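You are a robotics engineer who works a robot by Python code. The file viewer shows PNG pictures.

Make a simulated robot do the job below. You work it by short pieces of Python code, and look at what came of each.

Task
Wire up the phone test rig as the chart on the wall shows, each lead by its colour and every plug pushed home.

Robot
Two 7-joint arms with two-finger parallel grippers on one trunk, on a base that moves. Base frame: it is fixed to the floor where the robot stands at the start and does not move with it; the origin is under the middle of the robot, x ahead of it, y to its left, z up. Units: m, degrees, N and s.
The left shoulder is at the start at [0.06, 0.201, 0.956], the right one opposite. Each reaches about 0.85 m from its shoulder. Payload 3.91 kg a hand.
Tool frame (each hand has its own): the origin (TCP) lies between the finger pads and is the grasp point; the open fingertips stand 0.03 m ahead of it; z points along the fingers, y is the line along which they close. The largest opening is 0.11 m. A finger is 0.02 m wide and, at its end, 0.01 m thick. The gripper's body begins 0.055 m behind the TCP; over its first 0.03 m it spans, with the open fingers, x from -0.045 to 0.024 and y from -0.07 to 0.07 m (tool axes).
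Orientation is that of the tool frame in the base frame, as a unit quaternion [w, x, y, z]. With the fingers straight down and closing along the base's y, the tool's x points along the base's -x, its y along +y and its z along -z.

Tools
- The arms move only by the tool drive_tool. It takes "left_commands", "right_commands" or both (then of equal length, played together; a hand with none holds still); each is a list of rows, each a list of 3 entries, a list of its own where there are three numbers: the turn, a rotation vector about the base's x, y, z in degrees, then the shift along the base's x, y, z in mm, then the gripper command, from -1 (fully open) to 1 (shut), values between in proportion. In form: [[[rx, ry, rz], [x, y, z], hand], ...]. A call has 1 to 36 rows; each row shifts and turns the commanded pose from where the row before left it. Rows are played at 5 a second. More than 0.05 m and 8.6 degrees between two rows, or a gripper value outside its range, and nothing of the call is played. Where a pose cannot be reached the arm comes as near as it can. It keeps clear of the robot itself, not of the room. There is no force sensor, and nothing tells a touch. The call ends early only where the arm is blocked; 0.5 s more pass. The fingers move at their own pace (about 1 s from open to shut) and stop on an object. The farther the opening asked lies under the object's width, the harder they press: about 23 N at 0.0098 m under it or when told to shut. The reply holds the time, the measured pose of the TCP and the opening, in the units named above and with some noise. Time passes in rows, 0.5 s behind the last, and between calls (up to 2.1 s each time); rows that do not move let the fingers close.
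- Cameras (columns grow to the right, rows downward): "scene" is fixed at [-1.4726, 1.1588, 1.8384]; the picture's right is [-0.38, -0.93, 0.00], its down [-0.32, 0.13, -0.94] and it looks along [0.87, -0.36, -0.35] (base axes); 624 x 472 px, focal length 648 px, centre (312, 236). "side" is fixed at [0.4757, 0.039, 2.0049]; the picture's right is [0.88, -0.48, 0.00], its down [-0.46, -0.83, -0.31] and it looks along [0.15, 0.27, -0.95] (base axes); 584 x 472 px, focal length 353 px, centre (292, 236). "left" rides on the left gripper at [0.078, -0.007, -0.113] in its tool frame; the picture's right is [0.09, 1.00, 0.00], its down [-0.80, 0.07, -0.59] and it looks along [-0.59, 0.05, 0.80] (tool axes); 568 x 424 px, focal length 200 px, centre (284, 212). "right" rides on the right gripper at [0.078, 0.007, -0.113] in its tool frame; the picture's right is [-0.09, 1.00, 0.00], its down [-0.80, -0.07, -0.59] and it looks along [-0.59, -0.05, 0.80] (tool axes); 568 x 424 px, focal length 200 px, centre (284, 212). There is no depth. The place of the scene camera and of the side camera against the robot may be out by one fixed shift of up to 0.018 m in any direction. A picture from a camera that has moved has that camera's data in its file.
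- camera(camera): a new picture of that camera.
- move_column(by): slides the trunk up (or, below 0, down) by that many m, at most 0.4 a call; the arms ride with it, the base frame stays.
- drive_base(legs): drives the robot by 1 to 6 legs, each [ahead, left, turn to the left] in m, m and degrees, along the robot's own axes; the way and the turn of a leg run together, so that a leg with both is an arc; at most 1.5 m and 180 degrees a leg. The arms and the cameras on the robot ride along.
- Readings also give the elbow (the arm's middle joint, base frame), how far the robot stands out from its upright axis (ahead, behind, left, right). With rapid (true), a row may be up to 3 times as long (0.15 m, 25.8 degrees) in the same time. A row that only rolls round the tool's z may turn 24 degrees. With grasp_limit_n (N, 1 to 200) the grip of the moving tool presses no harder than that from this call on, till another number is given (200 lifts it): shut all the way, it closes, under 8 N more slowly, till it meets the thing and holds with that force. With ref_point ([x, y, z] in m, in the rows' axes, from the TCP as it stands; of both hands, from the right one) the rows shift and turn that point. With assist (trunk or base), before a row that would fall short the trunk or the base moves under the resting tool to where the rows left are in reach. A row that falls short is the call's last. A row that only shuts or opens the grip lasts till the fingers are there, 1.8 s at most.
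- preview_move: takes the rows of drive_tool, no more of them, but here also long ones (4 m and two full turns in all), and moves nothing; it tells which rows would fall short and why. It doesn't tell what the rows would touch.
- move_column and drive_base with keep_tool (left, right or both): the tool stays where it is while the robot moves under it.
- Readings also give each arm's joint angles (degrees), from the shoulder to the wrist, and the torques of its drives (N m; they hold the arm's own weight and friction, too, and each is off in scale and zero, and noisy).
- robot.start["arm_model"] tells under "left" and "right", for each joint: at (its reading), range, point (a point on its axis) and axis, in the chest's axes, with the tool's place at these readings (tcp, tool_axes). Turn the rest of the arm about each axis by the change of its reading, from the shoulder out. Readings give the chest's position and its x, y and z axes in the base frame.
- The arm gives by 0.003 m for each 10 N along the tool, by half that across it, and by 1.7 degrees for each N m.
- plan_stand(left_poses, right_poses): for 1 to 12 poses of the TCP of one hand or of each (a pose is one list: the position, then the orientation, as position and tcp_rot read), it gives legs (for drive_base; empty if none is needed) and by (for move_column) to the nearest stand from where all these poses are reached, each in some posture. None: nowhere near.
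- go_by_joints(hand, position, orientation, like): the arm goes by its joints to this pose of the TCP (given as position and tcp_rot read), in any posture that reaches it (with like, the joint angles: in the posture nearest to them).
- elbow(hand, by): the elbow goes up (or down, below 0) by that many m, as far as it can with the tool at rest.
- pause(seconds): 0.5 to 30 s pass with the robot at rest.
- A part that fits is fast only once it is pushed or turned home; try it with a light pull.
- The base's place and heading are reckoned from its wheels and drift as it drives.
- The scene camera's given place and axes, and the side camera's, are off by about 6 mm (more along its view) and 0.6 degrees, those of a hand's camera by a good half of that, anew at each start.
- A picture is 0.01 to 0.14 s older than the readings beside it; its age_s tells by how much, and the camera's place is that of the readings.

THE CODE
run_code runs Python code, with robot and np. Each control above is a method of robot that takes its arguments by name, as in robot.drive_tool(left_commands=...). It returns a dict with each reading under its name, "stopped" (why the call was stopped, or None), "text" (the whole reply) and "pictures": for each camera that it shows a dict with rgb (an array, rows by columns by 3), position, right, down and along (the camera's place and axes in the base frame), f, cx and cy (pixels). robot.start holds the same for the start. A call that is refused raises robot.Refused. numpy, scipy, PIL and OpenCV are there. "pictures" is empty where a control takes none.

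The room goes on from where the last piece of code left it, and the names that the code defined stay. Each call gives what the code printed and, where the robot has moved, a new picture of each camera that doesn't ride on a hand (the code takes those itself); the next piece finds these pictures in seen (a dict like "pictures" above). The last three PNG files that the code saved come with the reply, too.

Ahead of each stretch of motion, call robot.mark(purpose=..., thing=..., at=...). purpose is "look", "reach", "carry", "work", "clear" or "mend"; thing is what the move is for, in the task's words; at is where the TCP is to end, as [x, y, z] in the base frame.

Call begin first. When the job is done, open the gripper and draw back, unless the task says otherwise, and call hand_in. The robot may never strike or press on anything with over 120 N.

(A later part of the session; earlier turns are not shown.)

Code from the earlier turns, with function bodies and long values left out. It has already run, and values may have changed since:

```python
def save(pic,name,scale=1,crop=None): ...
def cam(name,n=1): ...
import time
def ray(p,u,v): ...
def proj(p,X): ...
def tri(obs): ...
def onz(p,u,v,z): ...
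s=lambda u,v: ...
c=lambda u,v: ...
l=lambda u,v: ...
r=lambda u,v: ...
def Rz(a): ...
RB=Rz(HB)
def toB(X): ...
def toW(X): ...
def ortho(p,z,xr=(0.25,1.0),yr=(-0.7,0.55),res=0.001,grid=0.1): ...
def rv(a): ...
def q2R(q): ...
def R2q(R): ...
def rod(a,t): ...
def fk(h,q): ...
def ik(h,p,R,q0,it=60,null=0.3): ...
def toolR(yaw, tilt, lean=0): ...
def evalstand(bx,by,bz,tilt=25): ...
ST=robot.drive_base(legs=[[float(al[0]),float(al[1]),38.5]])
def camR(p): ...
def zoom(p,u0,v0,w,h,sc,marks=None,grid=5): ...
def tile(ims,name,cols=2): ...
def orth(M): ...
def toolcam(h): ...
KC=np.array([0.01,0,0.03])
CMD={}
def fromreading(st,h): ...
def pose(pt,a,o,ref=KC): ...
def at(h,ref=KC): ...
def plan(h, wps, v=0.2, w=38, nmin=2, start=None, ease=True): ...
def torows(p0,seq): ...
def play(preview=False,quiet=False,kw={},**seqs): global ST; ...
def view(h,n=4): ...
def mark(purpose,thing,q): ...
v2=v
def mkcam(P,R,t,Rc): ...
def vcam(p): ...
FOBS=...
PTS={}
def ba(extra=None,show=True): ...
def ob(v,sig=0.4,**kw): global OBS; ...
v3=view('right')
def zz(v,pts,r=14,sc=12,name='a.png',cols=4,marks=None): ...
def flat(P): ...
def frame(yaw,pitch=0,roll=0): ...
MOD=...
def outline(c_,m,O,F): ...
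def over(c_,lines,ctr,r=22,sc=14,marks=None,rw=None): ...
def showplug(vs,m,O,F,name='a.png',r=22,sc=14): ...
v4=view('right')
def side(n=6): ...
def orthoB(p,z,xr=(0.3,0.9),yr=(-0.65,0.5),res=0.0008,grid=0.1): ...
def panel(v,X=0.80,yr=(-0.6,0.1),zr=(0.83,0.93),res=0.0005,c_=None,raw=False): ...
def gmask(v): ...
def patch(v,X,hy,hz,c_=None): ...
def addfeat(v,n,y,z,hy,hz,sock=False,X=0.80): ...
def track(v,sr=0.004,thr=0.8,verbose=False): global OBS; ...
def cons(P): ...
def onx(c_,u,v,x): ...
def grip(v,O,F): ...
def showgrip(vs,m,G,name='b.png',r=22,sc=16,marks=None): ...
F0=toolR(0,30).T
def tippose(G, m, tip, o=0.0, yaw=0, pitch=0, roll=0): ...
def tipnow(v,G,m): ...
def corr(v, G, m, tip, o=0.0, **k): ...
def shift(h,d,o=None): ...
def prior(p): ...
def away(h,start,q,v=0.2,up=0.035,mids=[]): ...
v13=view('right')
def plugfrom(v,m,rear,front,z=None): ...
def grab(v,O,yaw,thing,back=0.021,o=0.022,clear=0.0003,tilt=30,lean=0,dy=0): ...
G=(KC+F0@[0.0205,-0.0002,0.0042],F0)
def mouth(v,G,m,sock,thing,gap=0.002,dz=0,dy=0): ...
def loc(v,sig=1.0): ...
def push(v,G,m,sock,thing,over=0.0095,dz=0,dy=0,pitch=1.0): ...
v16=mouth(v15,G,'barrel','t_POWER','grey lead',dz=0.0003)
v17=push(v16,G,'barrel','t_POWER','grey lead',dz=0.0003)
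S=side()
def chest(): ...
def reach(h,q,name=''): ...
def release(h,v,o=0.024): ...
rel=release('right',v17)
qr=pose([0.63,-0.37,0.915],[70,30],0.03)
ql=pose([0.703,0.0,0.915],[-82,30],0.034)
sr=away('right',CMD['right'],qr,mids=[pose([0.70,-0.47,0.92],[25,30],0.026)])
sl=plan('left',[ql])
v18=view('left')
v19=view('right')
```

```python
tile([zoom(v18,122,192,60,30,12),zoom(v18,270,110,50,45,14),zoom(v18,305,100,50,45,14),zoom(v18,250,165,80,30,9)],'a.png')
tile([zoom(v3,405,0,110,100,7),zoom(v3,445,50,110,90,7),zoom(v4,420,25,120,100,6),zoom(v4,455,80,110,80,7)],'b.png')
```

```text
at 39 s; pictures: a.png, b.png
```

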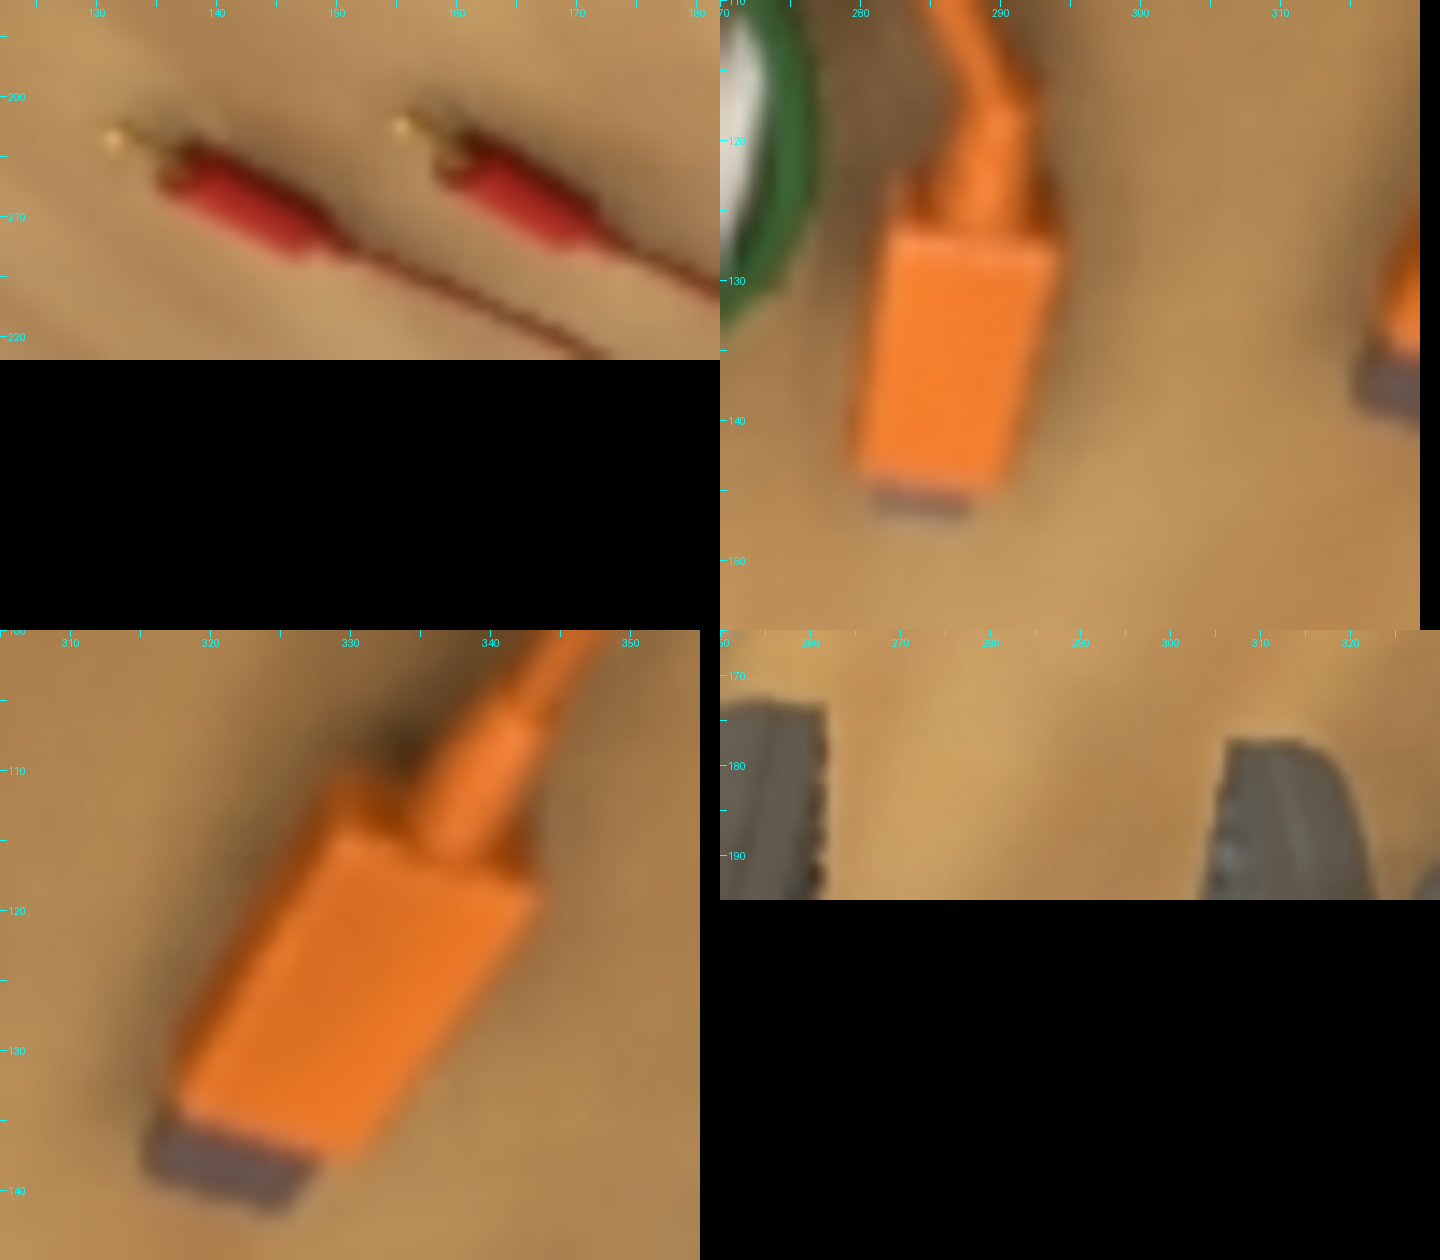

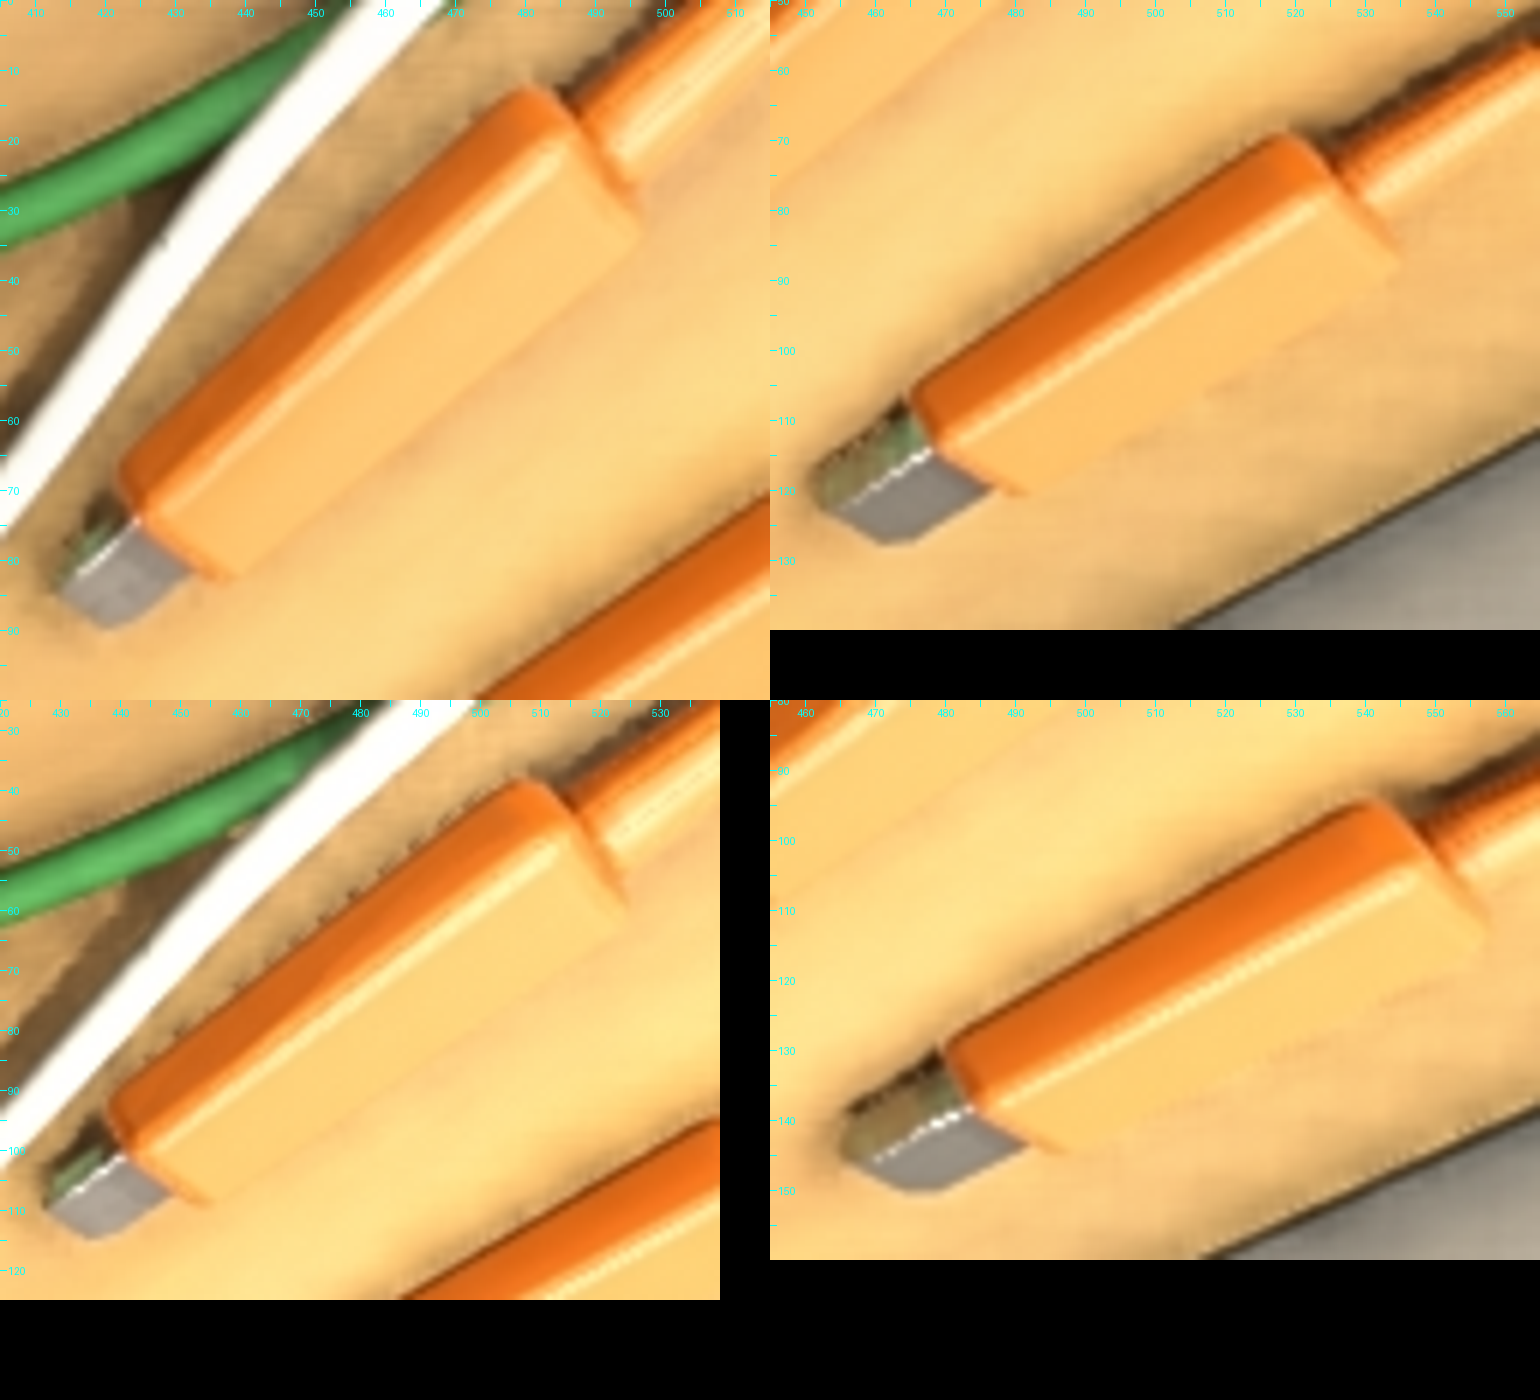

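```python
ob(v18,0.5,rd2t=(131.7,203.3),rd2b=(137.3,206.3),rd1t=(155.6,202.3),rd1b=(160.3,205.4))
FOBS['left']+=[([0.01,-0.017,0.03],262.0,173.1),([0.01,0.017,0.03],306.1,177.1)]
t0=time.time();ba(cons,show=False);print(time.time()-t0)
print({n:PTS[n] for n in PTS if n[2:].isupper() or n[:2] in('rd','gy')})
c3,c4,c18=vcam(v3),vcam(v4),vcam(v18)
for nm,zt,c_,pts in [('C3',0.8475,c3,[(426,74),(437.5,83),(496.5,33.5),(486,19)]),('A3',0.8485,c3,[(469,114.5),(481.5,121),(535,88),(524,77)]),('C18',0.8475,c18,[(279.7,144),(290,145),(294.3,127.5),(282,126.3)]),('A18',0.8485,c18,[(317.7,134.5),(330.3,138.3),(343.8,118.5),(329,114.3)])]:
    W=np.array([onz(c_,*p_,zt) for p_ in pts]); d_=W[0]+W[1]-W[2]-W[3]; print(nm,W[:2].mean(0),'yaw',np.degrees(np.arctan2(d_[1],d_[0])),'L',np.linalg.norm(d_)/2,'w',np.linalg.norm(W[0]-W[1]),np.linalg.norm(W[2]-W[3]))
    globals()['fit'+nm]=(W[:2].mean(0),np.degrees(np.arctan2(d_[1],d_[0])))
MOD['usbc']=dict(kind='box',parts=[(-0.026,0,0.006,0.0035),(0,0.007,0.0041,0.0013)],L=0.026,tip=0.007,r=0.0035,w=0.006)
MOD['usba']=dict(kind='box',parts=[(-0.026,0,0.008,0.004),(0,0.010,0.006,0.00225)],L=0.026,tip=0.010,r=0.004,w=0.008)
O,yw=fitC3;showplug([v3,v4],'usbc',O-[0,0,0.0035],frame(yw),'a.png',r=55,sc=6)
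O,yw=fitA3;showplug([v3,v4,v2,v18],'usba',O-[0,0,0.004],frame(yw),'b.png',r=48,sc=5)
```

```text
cost 44.1 n 395 hand-eye [ 1.77  0.45  0.57 -0.13 -0.17 -0.03 -1.3  -0.41  0.63  0.3   0.34  0.04]
5.989775896072388
{'rd1b': array([ 0.5121, -0.2652,  0.8458]), 'rd1t': array([ 0.5071, -0.2538,  0.8457]), 'rd2b': array([ 0.4635, -0.2846,  0.8456]), 'rd2t': array([ 0.4588, -0.2722,  0.8459]), 'gy1r': array([ 0.6384, -0.0884,  0.8448]), 'gy1s': array([ 0.6337, -0.0783,  0.8459]), 'gy2r': array([ 0.5929, -0.115 ,  0.8451]), 'j_AUDIO': array([ 0.8017, -0.1115,  0.8708]), 'j_DATA': array([ 0.8017, -0.0635,  0.8708]), 'j_GROUND': array([ 0.8018, -0.0104,  0.8708]), 'p_POWER': array([ 0.8017, -0.1982,  0.8709]), 'p_BOARD': array([ 0.8018, -0.251 ,  0.8709]), 't_DATA': array([ 0.8019, -0.4577,  0.8709]), 't_POWER': array([ 0.8019, -0.5276,  0.8709]), 'p_OUT': array([ 0.802 , -0.3579,  0.8709]), 'p_SCREEN': array([ 0.8019, -0.305 ,  0.8709])}
C3 [ 0.6923 -0.0082  0.8475] yaw -96.4066263812138 L 0.024224626970316757 w 0.010591017798074202 0.010687164859205794
A3 [ 0.7431 -0.0164  0.8485] yaw -93.38558155278365 L 0.02443200644248714 w 0.013936323283000122 0.014550590235582458
C18 [ 0.7088 -0.0387  0.8475] yaw -84.98559369186114 L 0.02465771904988132 w 0.011317026061408183 0.01212964910351799
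A18 [ 0.7448 -0.0159  0.8485] yaw -92.96509465040161 L 0.025491563014628977 w 0.01442521589617883 0.014899350093662984
at 39 s; pictures: a.png, b.png
```

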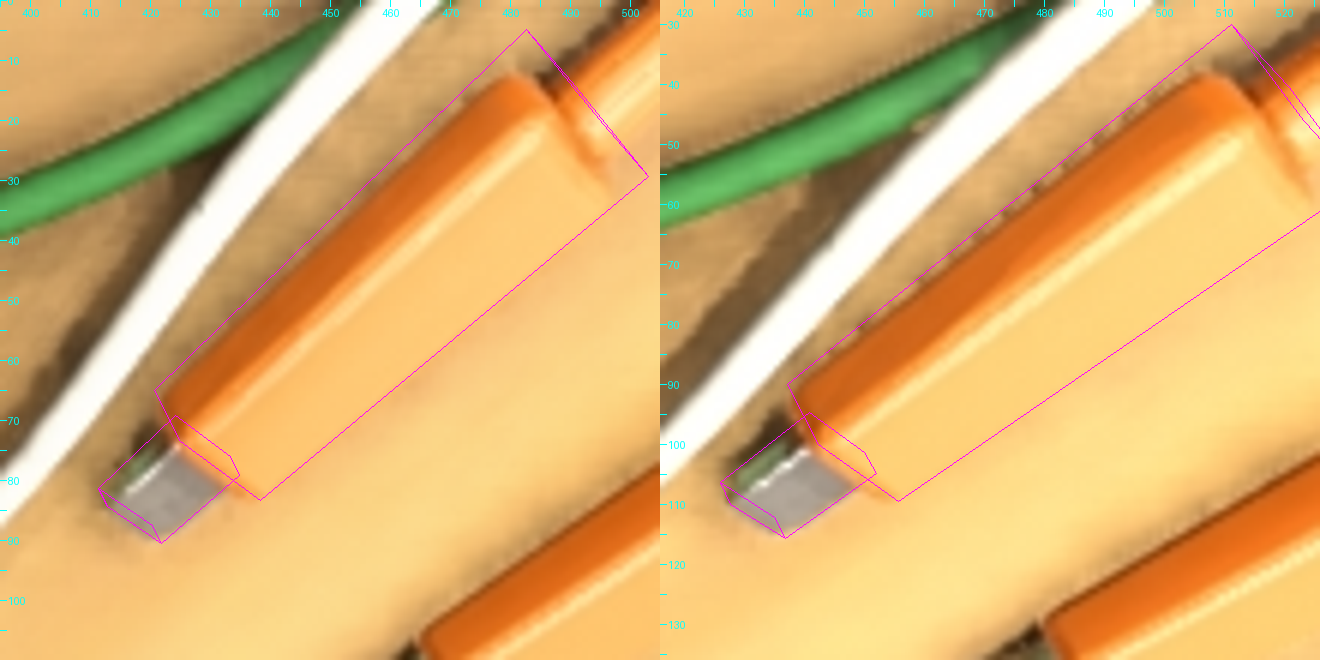

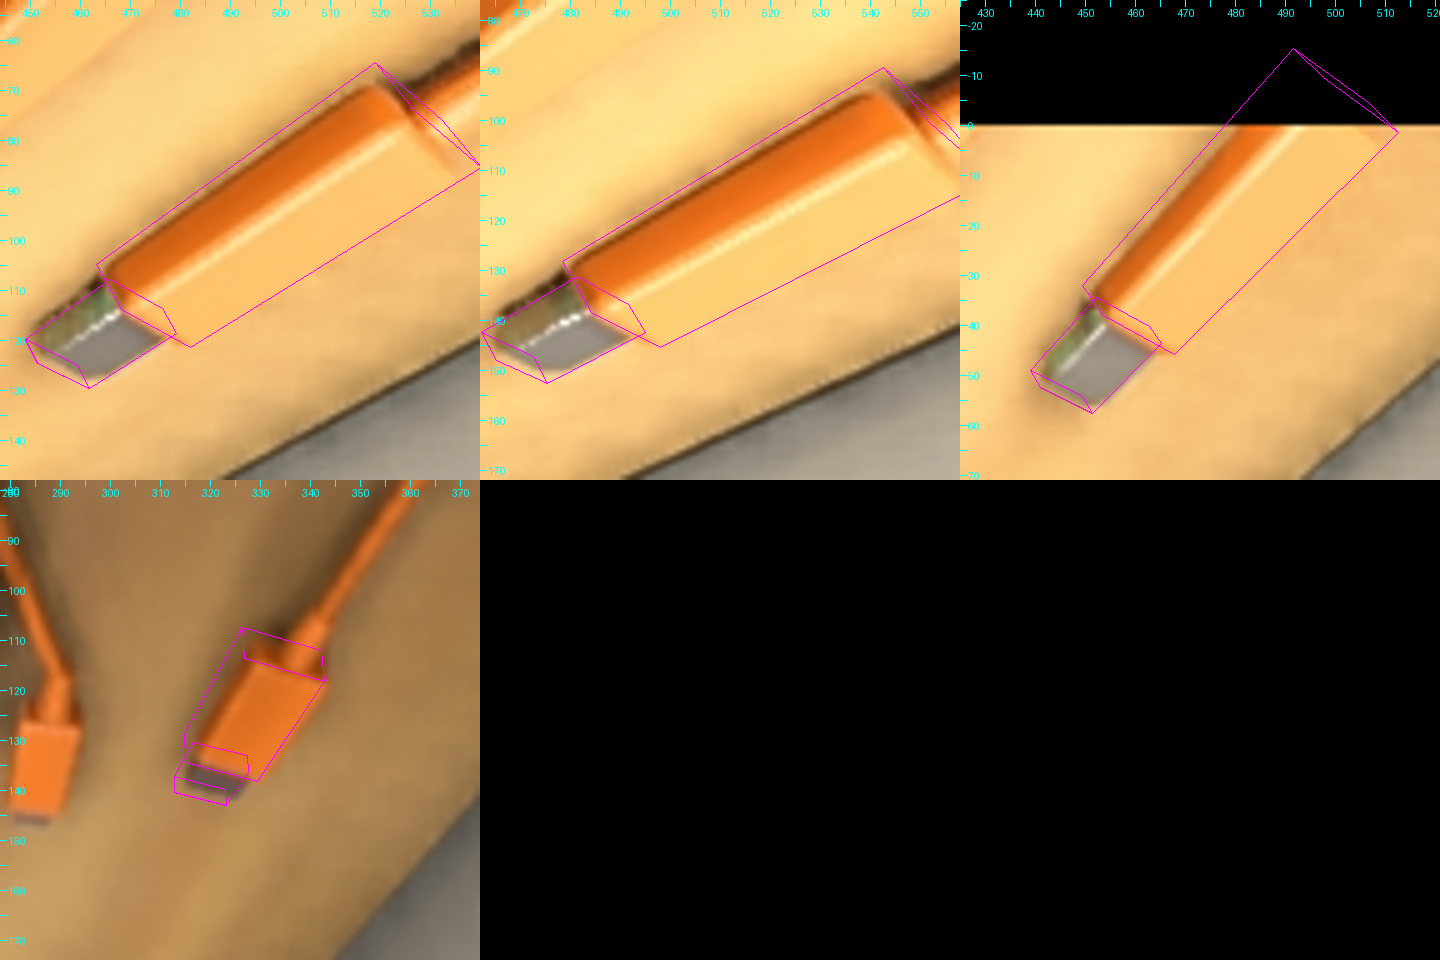

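```python
ZT=0.8403
MOD['usbc']=dict(kind='box',parts=[(-0.025,0,0.006,0.00325),(0,0.0065,0.0041,0.00125)],L=0.025,tip=0.0065,r=0.00325,w=0.006)
MOD['usba']=dict(kind='box',parts=[(-0.025,0,0.0077,0.00375),(0,0.009,0.006,0.00225)],L=0.025,tip=0.009,r=0.00375,w=0.0077)
def hover(v,O,yaw,thing,hgt=0.02,o=0.026,back=0.021,tilt=30,lean=0,dy=0):
    h=v['h'];F=frame(yaw); K=O-back*F[:,0]+dy*F[:,1];K[2]=ZT+hgt
    P,R=v['pose'] if 'pose' in v else prior(v); off=(P+R@KC)-(v['cmd']['p']+toolR(*v['cmd']['a'])@KC)
    yaw=CMD[h]['a'][0]+(yaw-CMD[h]['a'][0]+180)%360-180
    q=pose(K-off*0.7,[yaw,tilt,lean],o); mark('reach',thing,q); play(**{h:plan(h,[q],v=0.12)})
    w=view(h); print('feats',track(w)); loc(w); return w
O,yw=fitC18
print(onz(c18,276.5,122,0.844),onz(c18,275,130,0.844),O-0.0205*frame(yw)[:,0])
v20=hover(v18,O,yw,'orange lead',o=0.022)
save(v20,'a.png',2.5); showplug([v20],'usbc',O-[0,0,0.004],frame(yw),'b.png',r=34)
```

```text
[ 0.6948 -0.0143  0.844 ] [ 0.6951 -0.0247  0.844 ] [ 0.707  -0.0183  0.8475]
left n 4 t 40.4 K [ 0.7074 -0.0179  0.8614] err mm [-1.  -0.3 -2.1] deg [ 0.05 -0.18 -0.07] open 0.0224 q [2.8, 50.1, 19.3, 65.6, -6.2, 61.7, -73.5] tq [-6.08, -17.22, 3.45, -5.38, 0.34, -0.28, 0.1]
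feats 4
at 40 s; pictures: scene, side, a.png, b.png
```

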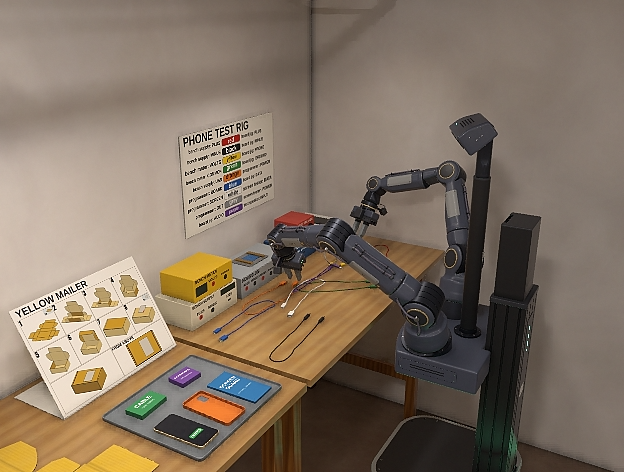

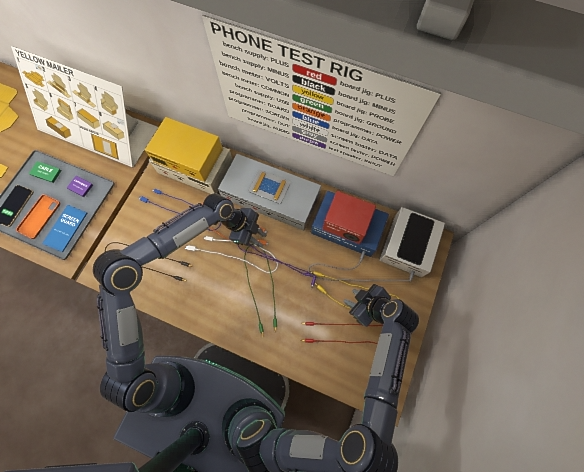

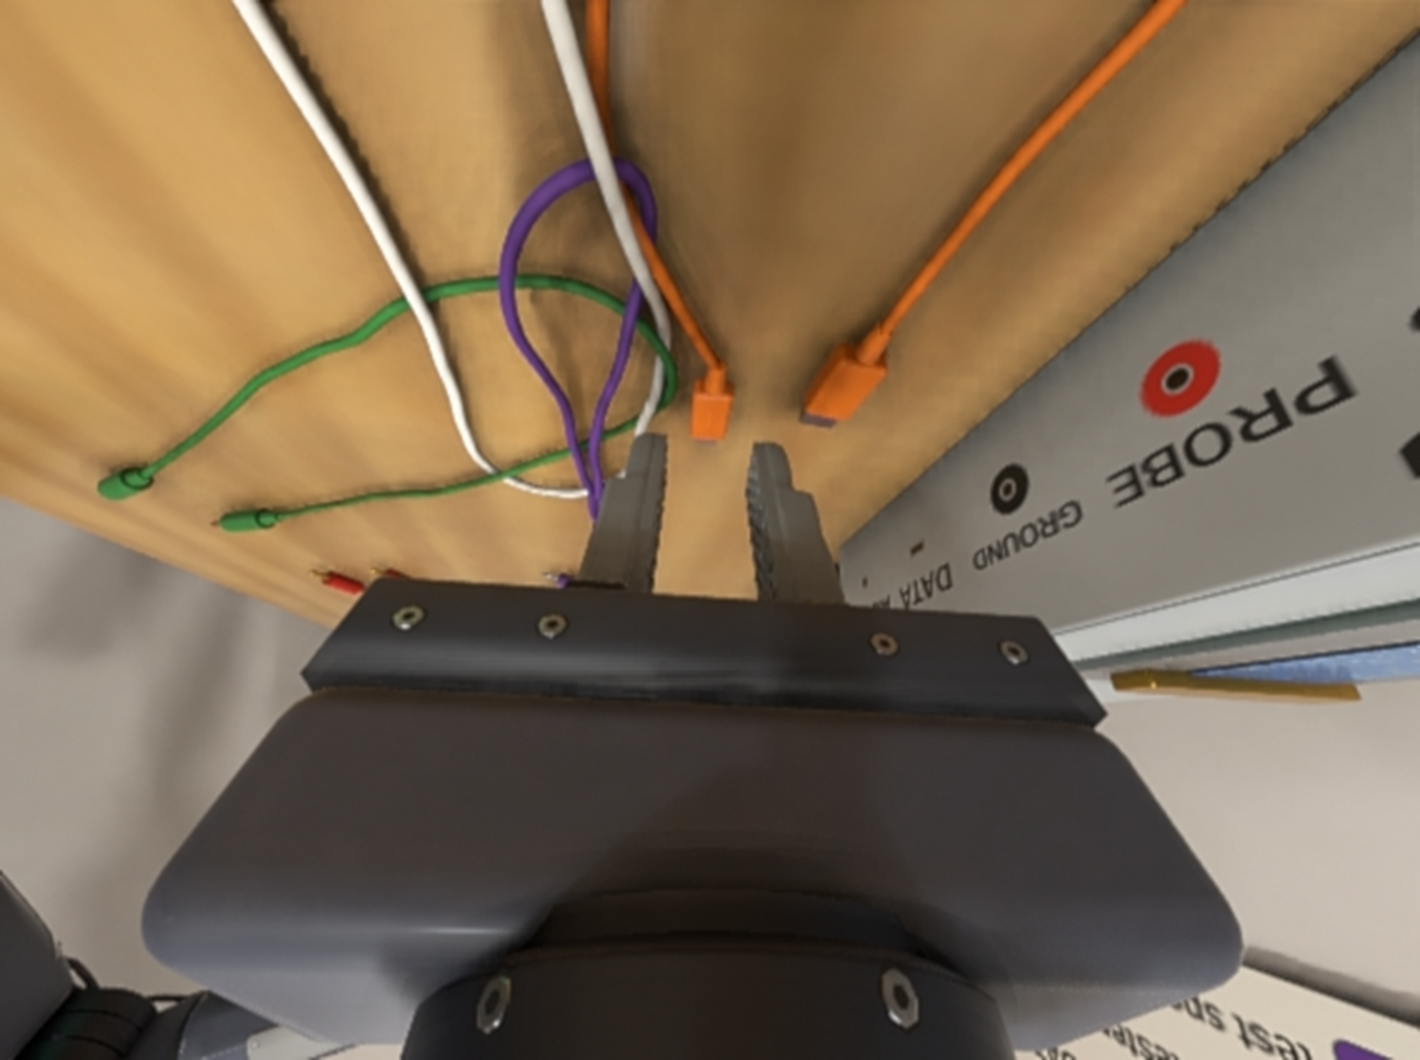

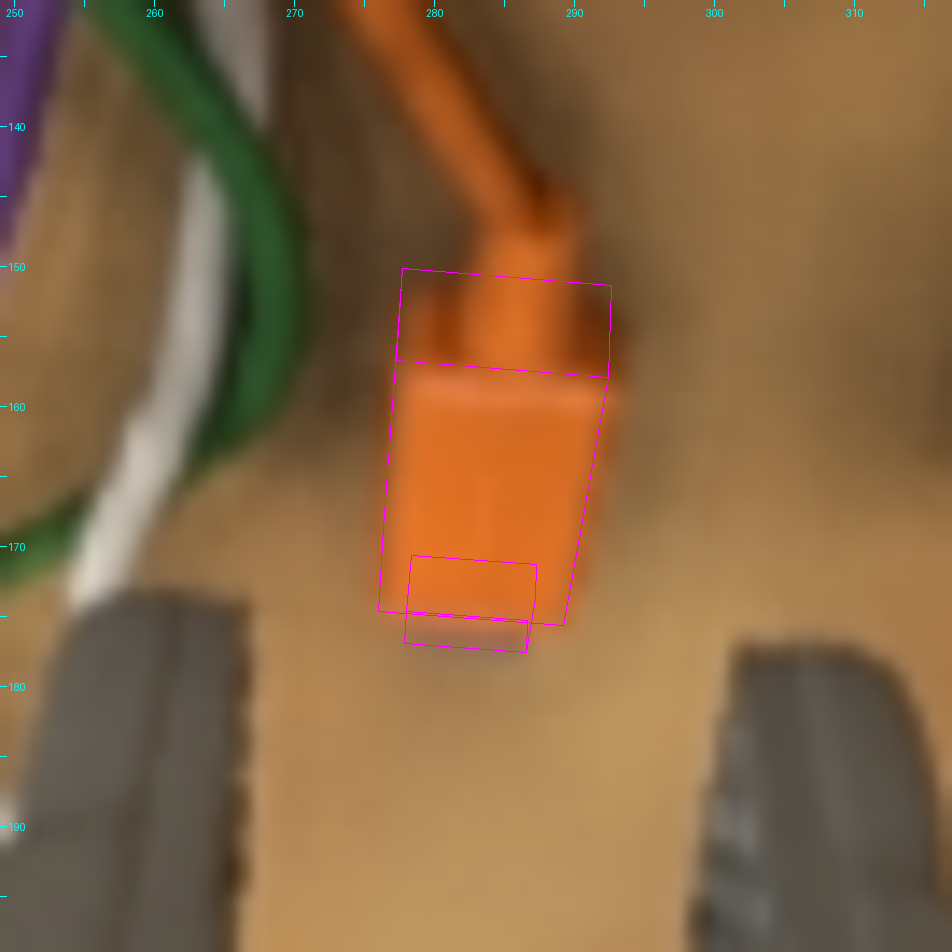

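```python
def boxfrom(v,m,fl,fr,rr,rl,dz=0):
    c_=vcam(v);zt=ZT+2*MOD[m]['r']+dz; W=np.array([onz(c_,*p_,zt) for p_ in (fl,fr,rr,rl)]); d_=W[0]+W[1]-W[2]-W[3]; yaw=np.degrees(np.arctan2(d_[1],d_[0]));F=frame(yaw)
    O=W.mean(0)+F[:,0]*MOD[m]['L']/2-[0,0,MOD[m]['r']]; print('L',(np.linalg.norm(d_)/2).round(4),'w',np.linalg.norm(W[0]-W[1]).round(4),np.linalg.norm(W[2]-W[3]).round(4),'yaw',round(yaw,1),O); return O,F,yaw
def grab(v,O,yaw,thing,back=0.0205,o=0.022,clear=0.0003,tilt=30,lean=0,dy=0,via=None):
    h=v['h'];F=frame(yaw)
    P,R=v['pose'] if 'pose' in v else prior(v); off=(P+R@KC)-(v['cmd']['p']+toolR(*v['cmd']['a'])@KC)
    yaw=CMD[h]['a'][0]+(yaw-CMD[h]['a'][0]+180)%360-180
    def at_(b,z,d=dy):
        K=O-b*F[:,0]+d*F[:,1];K[2]=ZT+z; return pose(K-off*0.85,[yaw,tilt,lean],o)
    q=at_(back,clear); mark('reach',thing,q)
    mids=[dict(at_(*x),v=0.05) for x in via] if via else [at_(back,0.012)]
    seq=plan(h,mids+[dict(q,v=0.05)],v=0.09); play(**{h:seq+[dict(q,o=0.0)]})
    w=view(h); w['touch']=True; track(w); loc(w); print('K',w['pose'][0]+w['pose'][1]@KC); return w
O,F,yaw=boxfrom(v20,'usbc',(276.5,175.2),(289.8,176),(293.2,158.5),(277.8,157.5))
v21=grab(v20,O,yaw,'orange lead',o=0.0175,dy=0.0004,via=[(0.004,0.010),(0.005,0.001)])
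G=(KC+F0@[0.0205,0,0.003],F0); showgrip([v21],'usbc',G,r=30,sc=14); save(v21,'a.png',2.5)
```

```text
L 0.0249 w 0.0121 0.0122 yaw -85.1 [ 0.7093 -0.0393  0.8436]
left n 7 t 42.6 K [ 0.7081 -0.0187  0.8416] err mm [-1.  -0.9 -1.6] deg [-0.12  0.08 -0.19] open 0.012 q [3.5, 51.9, 19.3, 65.9, -6.4, 60.3, -74.7] tq [-6.22, -17.01, 2.86, -5.47, 0.08, -0.29, 0.06]
K [ 0.7077 -0.0177  0.8411]
at 43 s; pictures: scene, side, b.png, a.png
```

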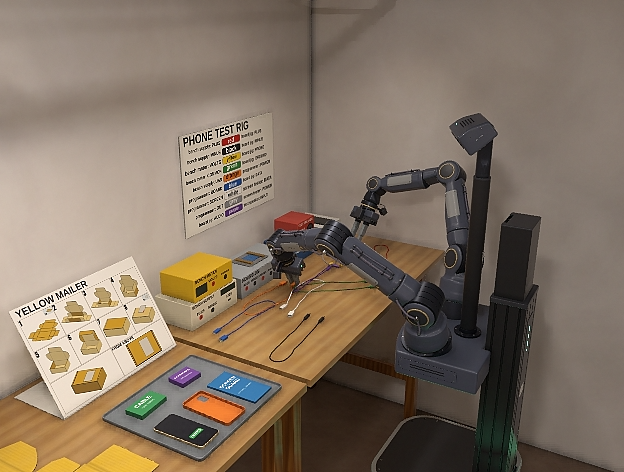

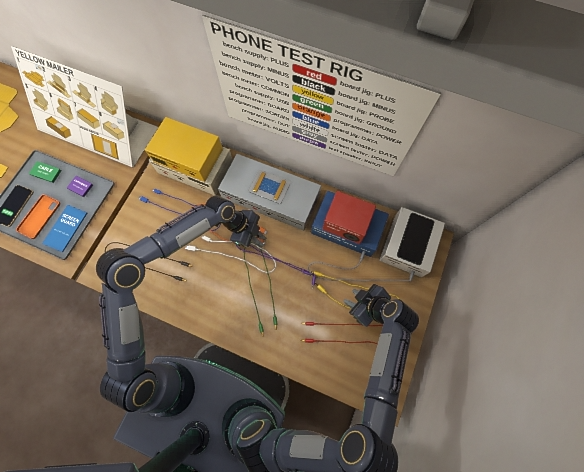

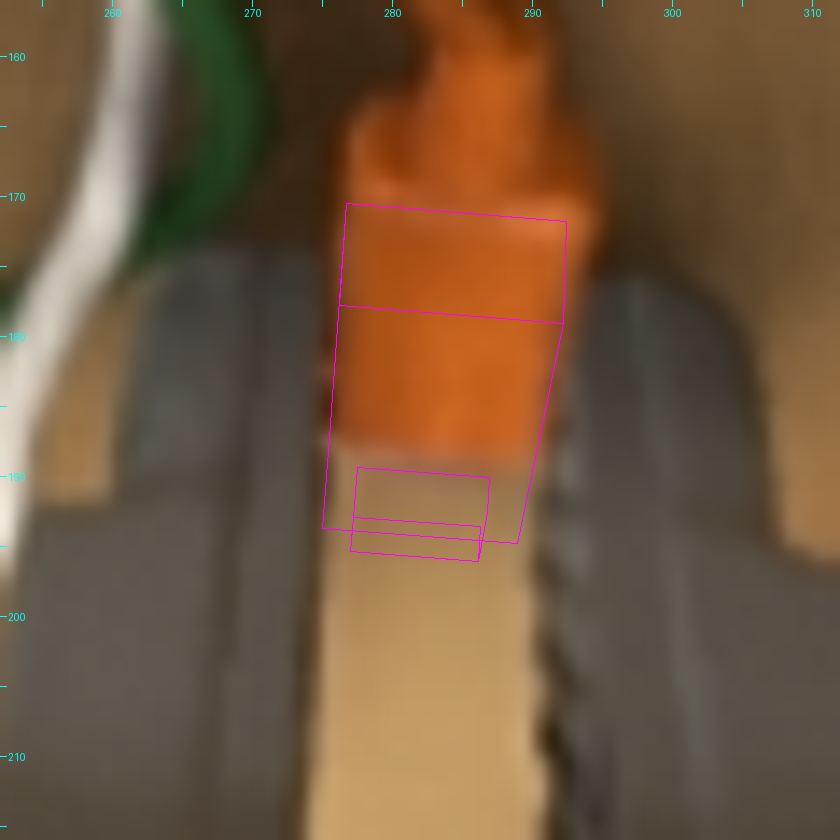

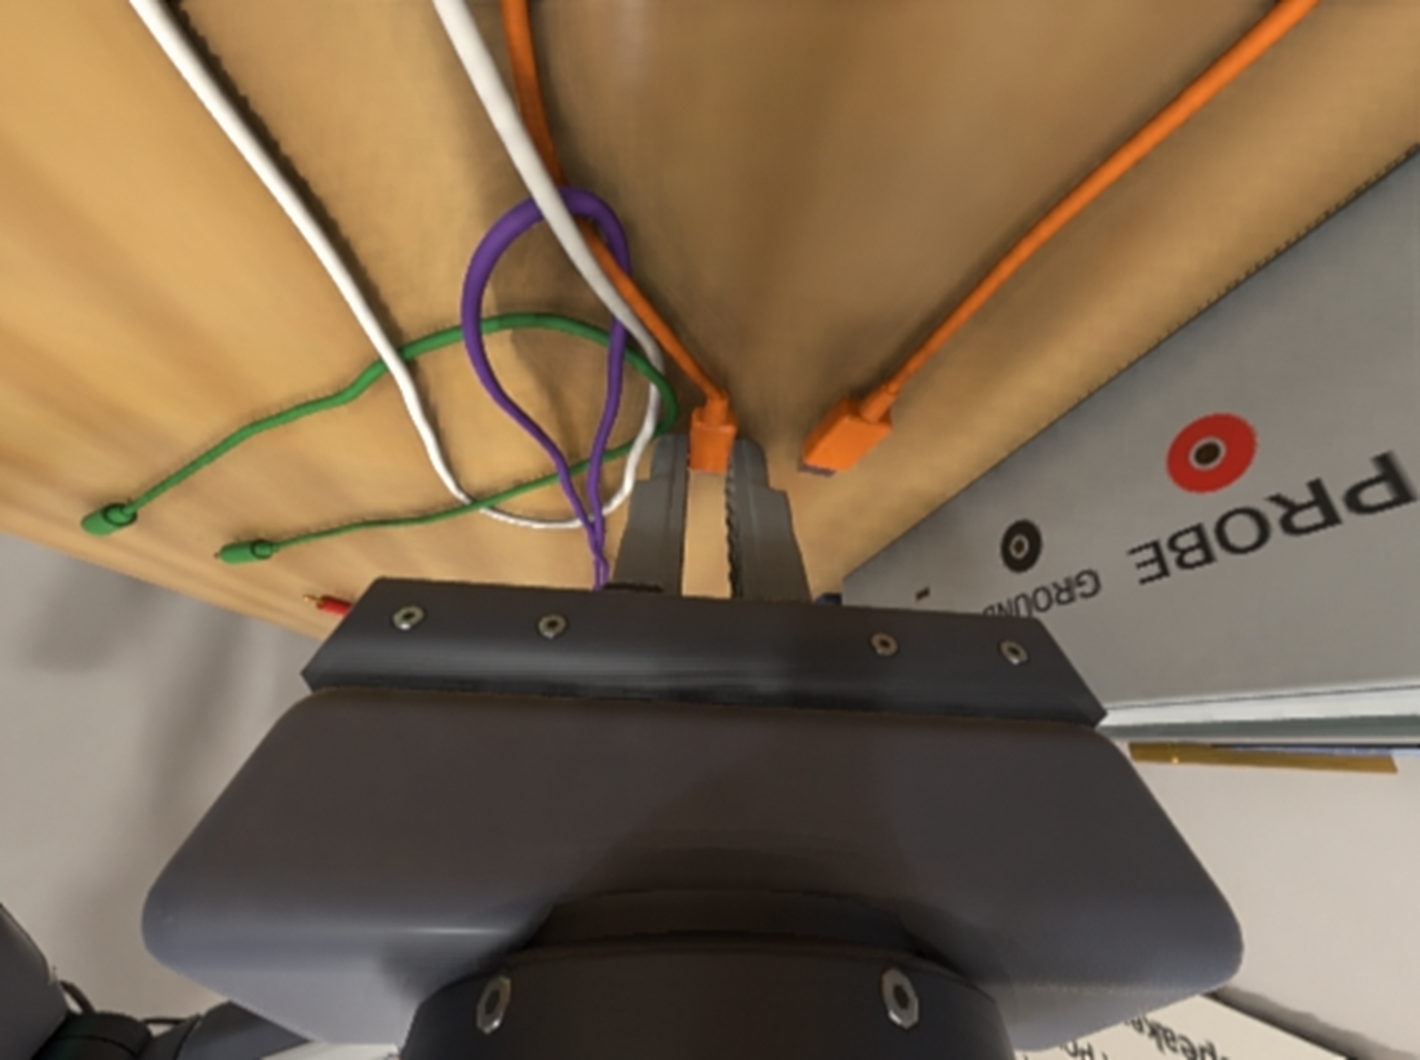

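```python
K0=at('left');a0=CMD['left']['a'];Fx=frame(a0[0])[:,0]
K1=K0+0.032*Fx+[0.005,0,0]
q1=pose(K1+[0,0,0.0003],a0,0);q2=pose(K1-0.0105*Fx+[0,0,-0.0003],a0,0.019)
mark('mend','orange lead',q2)
seq=plan('left',[pose((K0+K1)/2+[0,0,0.003],a0,0),q1],v=0.08); seq+=[dict(q1,o=0.019)]; seq+=plan('left',[q2],v=0.05,start=seq[-1])
play(left=seq); v22=view('left'); v22['touch']=True; track(v22); loc(v22); print(v22['pose'][0]+v22['pose'][1]@KC)
showgrip([v22],'usbc',G,r=30,sc=14); save(v22,'a.png',2.5)
```

```text
left n 8 t 44.9 K [ 0.715  -0.0402  0.8413] err mm [-1.3 -0.2  0.6] deg [0.16 0.16 0.1 ] open 0.0193 q [0.8, 53.9, 18.9, 63.2, -6.8, 60.4, -72.3] tq [-6.53, -17.38, 3.46, -5.43, 0.34, -0.13, 0.06]
[ 0.7148 -0.039   0.8417]
at 45 s; pictures: scene, side, b.png, a.png
```

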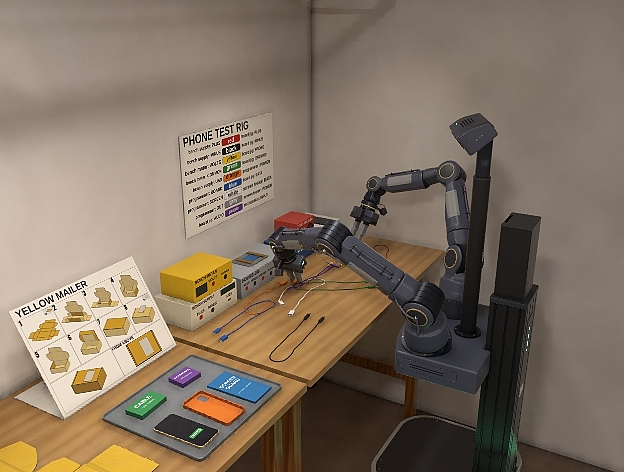

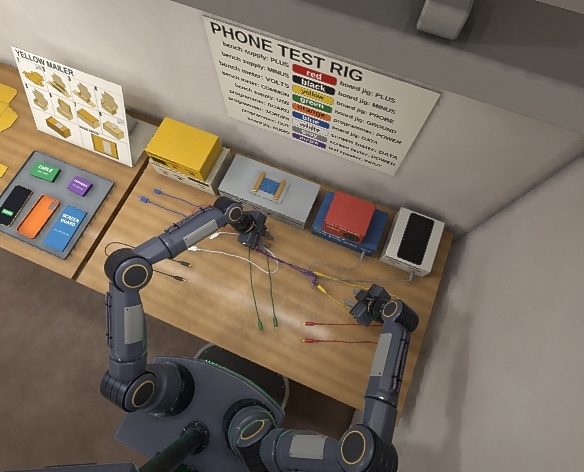

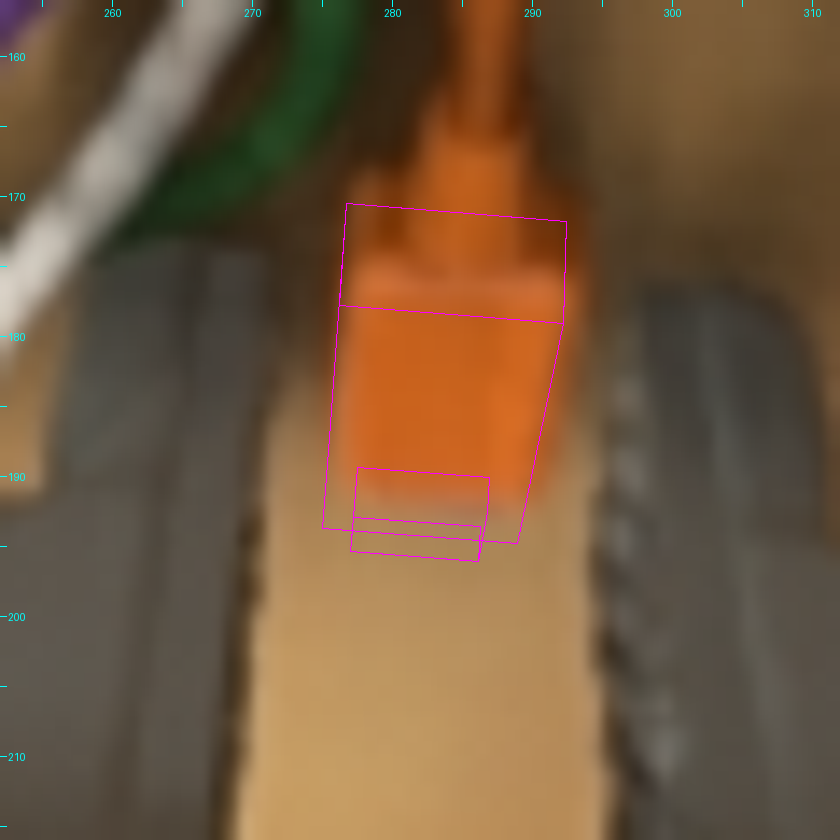

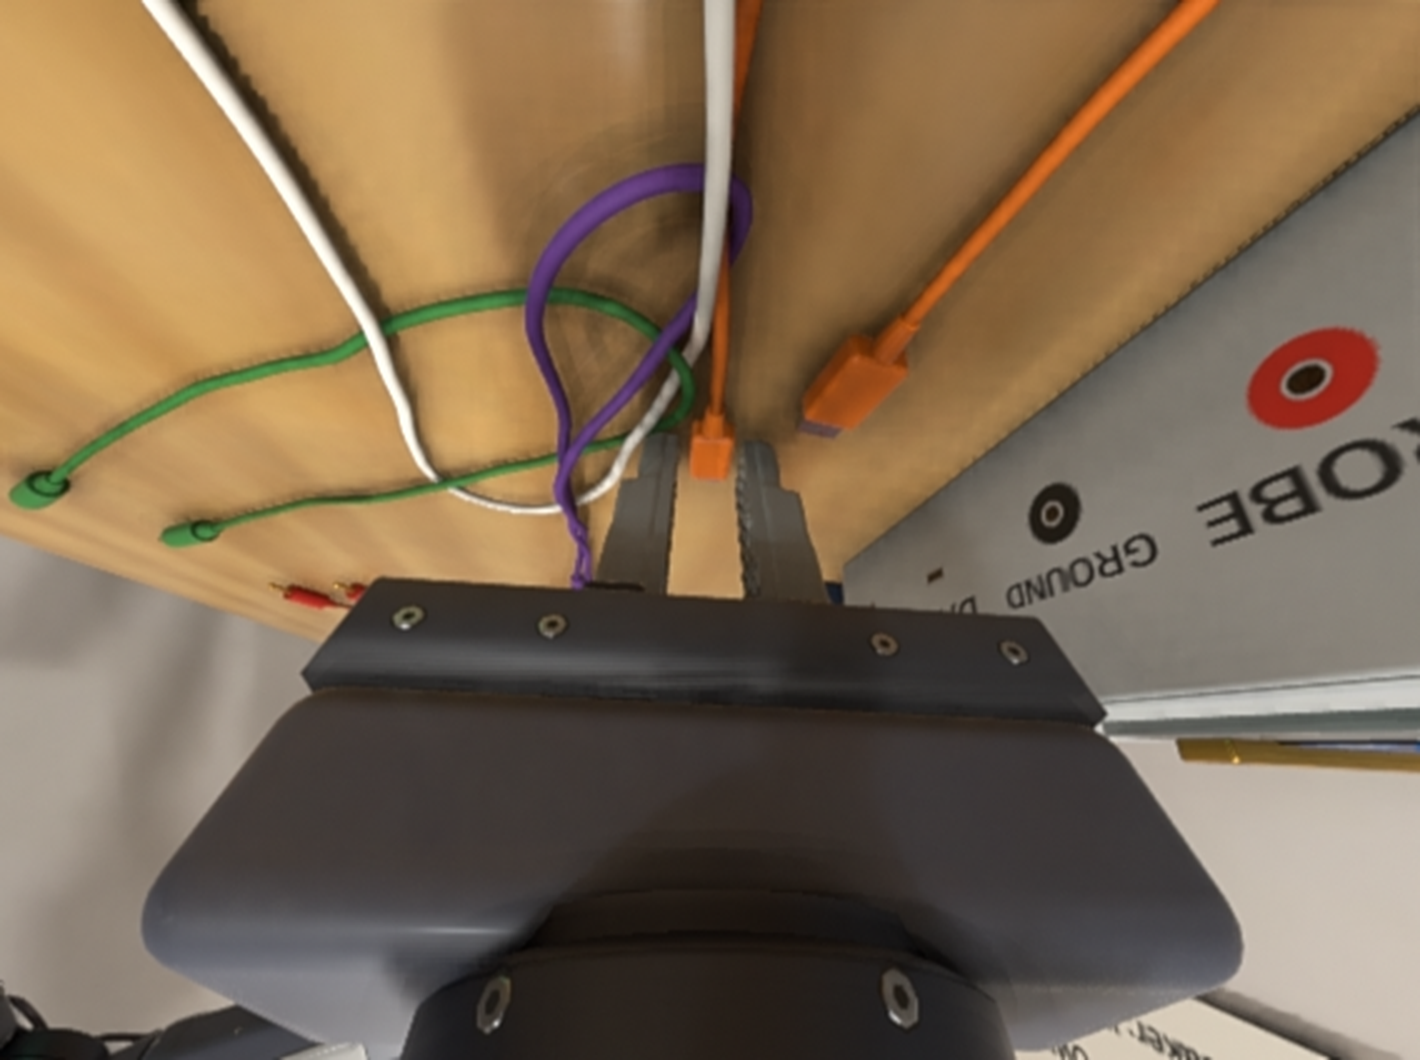

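```python
Fy=frame(a0[0])[:,1]
q=pose(at('left')-0.0055*Fx+0.002*Fy+[0,0,-0.001],a0,0.018); mark('mend','orange lead',q)
play(left=plan('left',[q],v=0.03)+[dict(q,o=0)]); v23=view('left'); v23['touch']=True; track(v23); loc(v23); print(v23['pose'][0]+v23['pose'][1]@KC)
showgrip([v23],'usbc',G,r=30,sc=14)
```

```text
left n 3 t 46.3 K [ 0.7165 -0.0345  0.8403] err mm [-1.   0.1 -0.1] deg [ 0.05  0.01 -0.28] open 0.0119 q [1.4, 53.9, 19.0, 63.1, -6.8, 60.7, -73.2] tq [-6.5, -16.1, 3.26, -4.79, 0.22, 0.18, 0.06]
[ 0.7156 -0.0336  0.841 ]
at 46 s; pictures: scene, side, b.png
```

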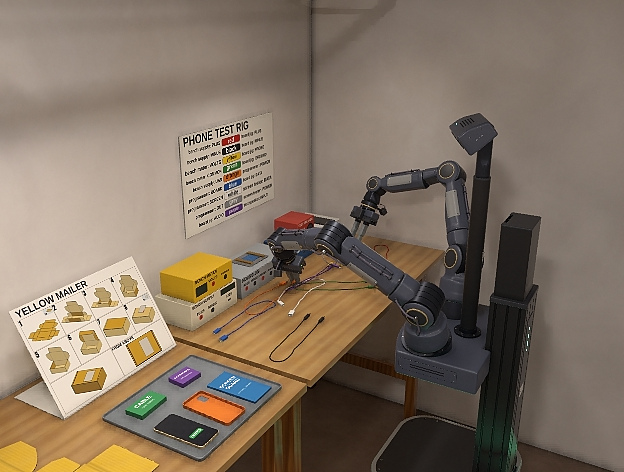

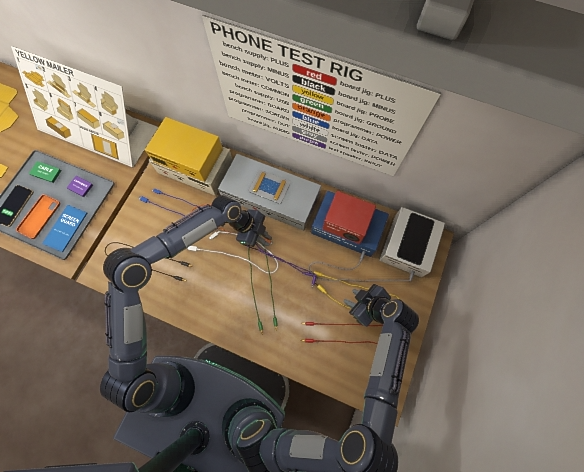

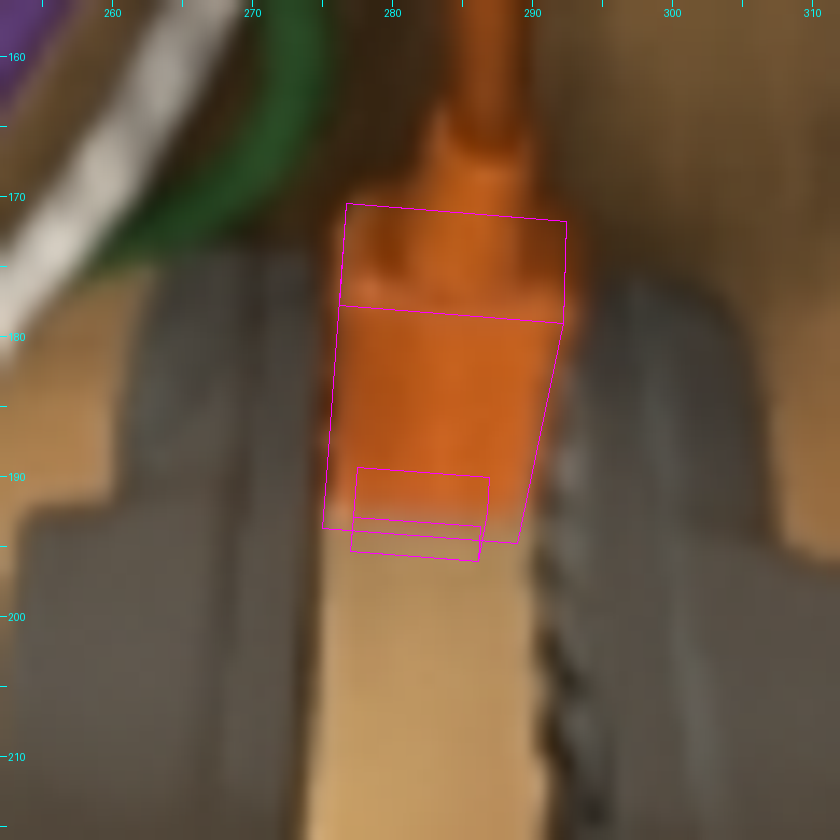

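```python
G=(KC+F0@[0.018,0.0005,0.0032],F0)
K0=at('left')
q=tippose(G,'usbc',PTS['p_POWER']+[-0.022,0.001,0.002]); mark('carry','orange lead',q)
seq=plan('left',[pose(K0+[0.002,-0.012,0.03],[-78,30],0),pose([0.735,-0.17,0.88],[-15,30],0),dict(q,v=0.1)],v=0.15); play(preview=True,left=seq)
play(left=seq)
v24=view('left'); print(track(v24,verbose=True)); loc(v24); print(tipnow(v24,G,'usbc'),PTS['p_POWER']); showgrip([v24],'usbc',G,marks=[PTS['p_POWER']],r=26,sc=16); save(v24,'a.png',2.5)
```

```text
13 every row is in reach
left n 13 t 49.3 K [ 0.7552 -0.1977  0.8697] err mm [-2.5 -0.3 -0.8] deg [-0.18  0.14 -0.15] open 0.0119 q [-45.8, 68.2, -26.8, 49.6, -10.0, 51.0, 37.9] tq [-5.46, -19.33, -1.02, -7.17, -0.44, -0.59, 0.04]
26 [('j_AUDIO', 0.99, [1.4, 0.0]), ('j_DATA', 0.99, [0.9, 0.0]), ('j_GROUND', 0.98, [-0.0, 0.1]), ('j_da', 0.98, [0.5, -0.1]), ('j_ta', 0.98, [0.7, -0.1]), ('j_au', 0.98, [1.2, -0.1]), ('j_io', 0.97, [1.6, -0.0]), ('j_nd', 0.96, [-0.0, -0.1]), ('p_BOARD', 0.95, [2.6, 0.0]), ('p_rd', 0.99, [3.0, -0.1]), ('p_sc', 0.98, [3.2, -0.1]), ('p_SCREEN', 0.95, [3.0, 0.0]), ('p_ee', 0.95, [3.3, -0.2]), ('p_ou', 0.97, [3.8, -0.1]), ('p_ut', 0.96, [3.8, -0.1])]
15
(array([ 0.7759, -0.1995,  0.8725]), array([-0.0988, -0.148 , -0.1427])) [ 0.8017 -0.1982  0.8709]
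at 50 s; pictures: scene, side, b.png, a.png
```

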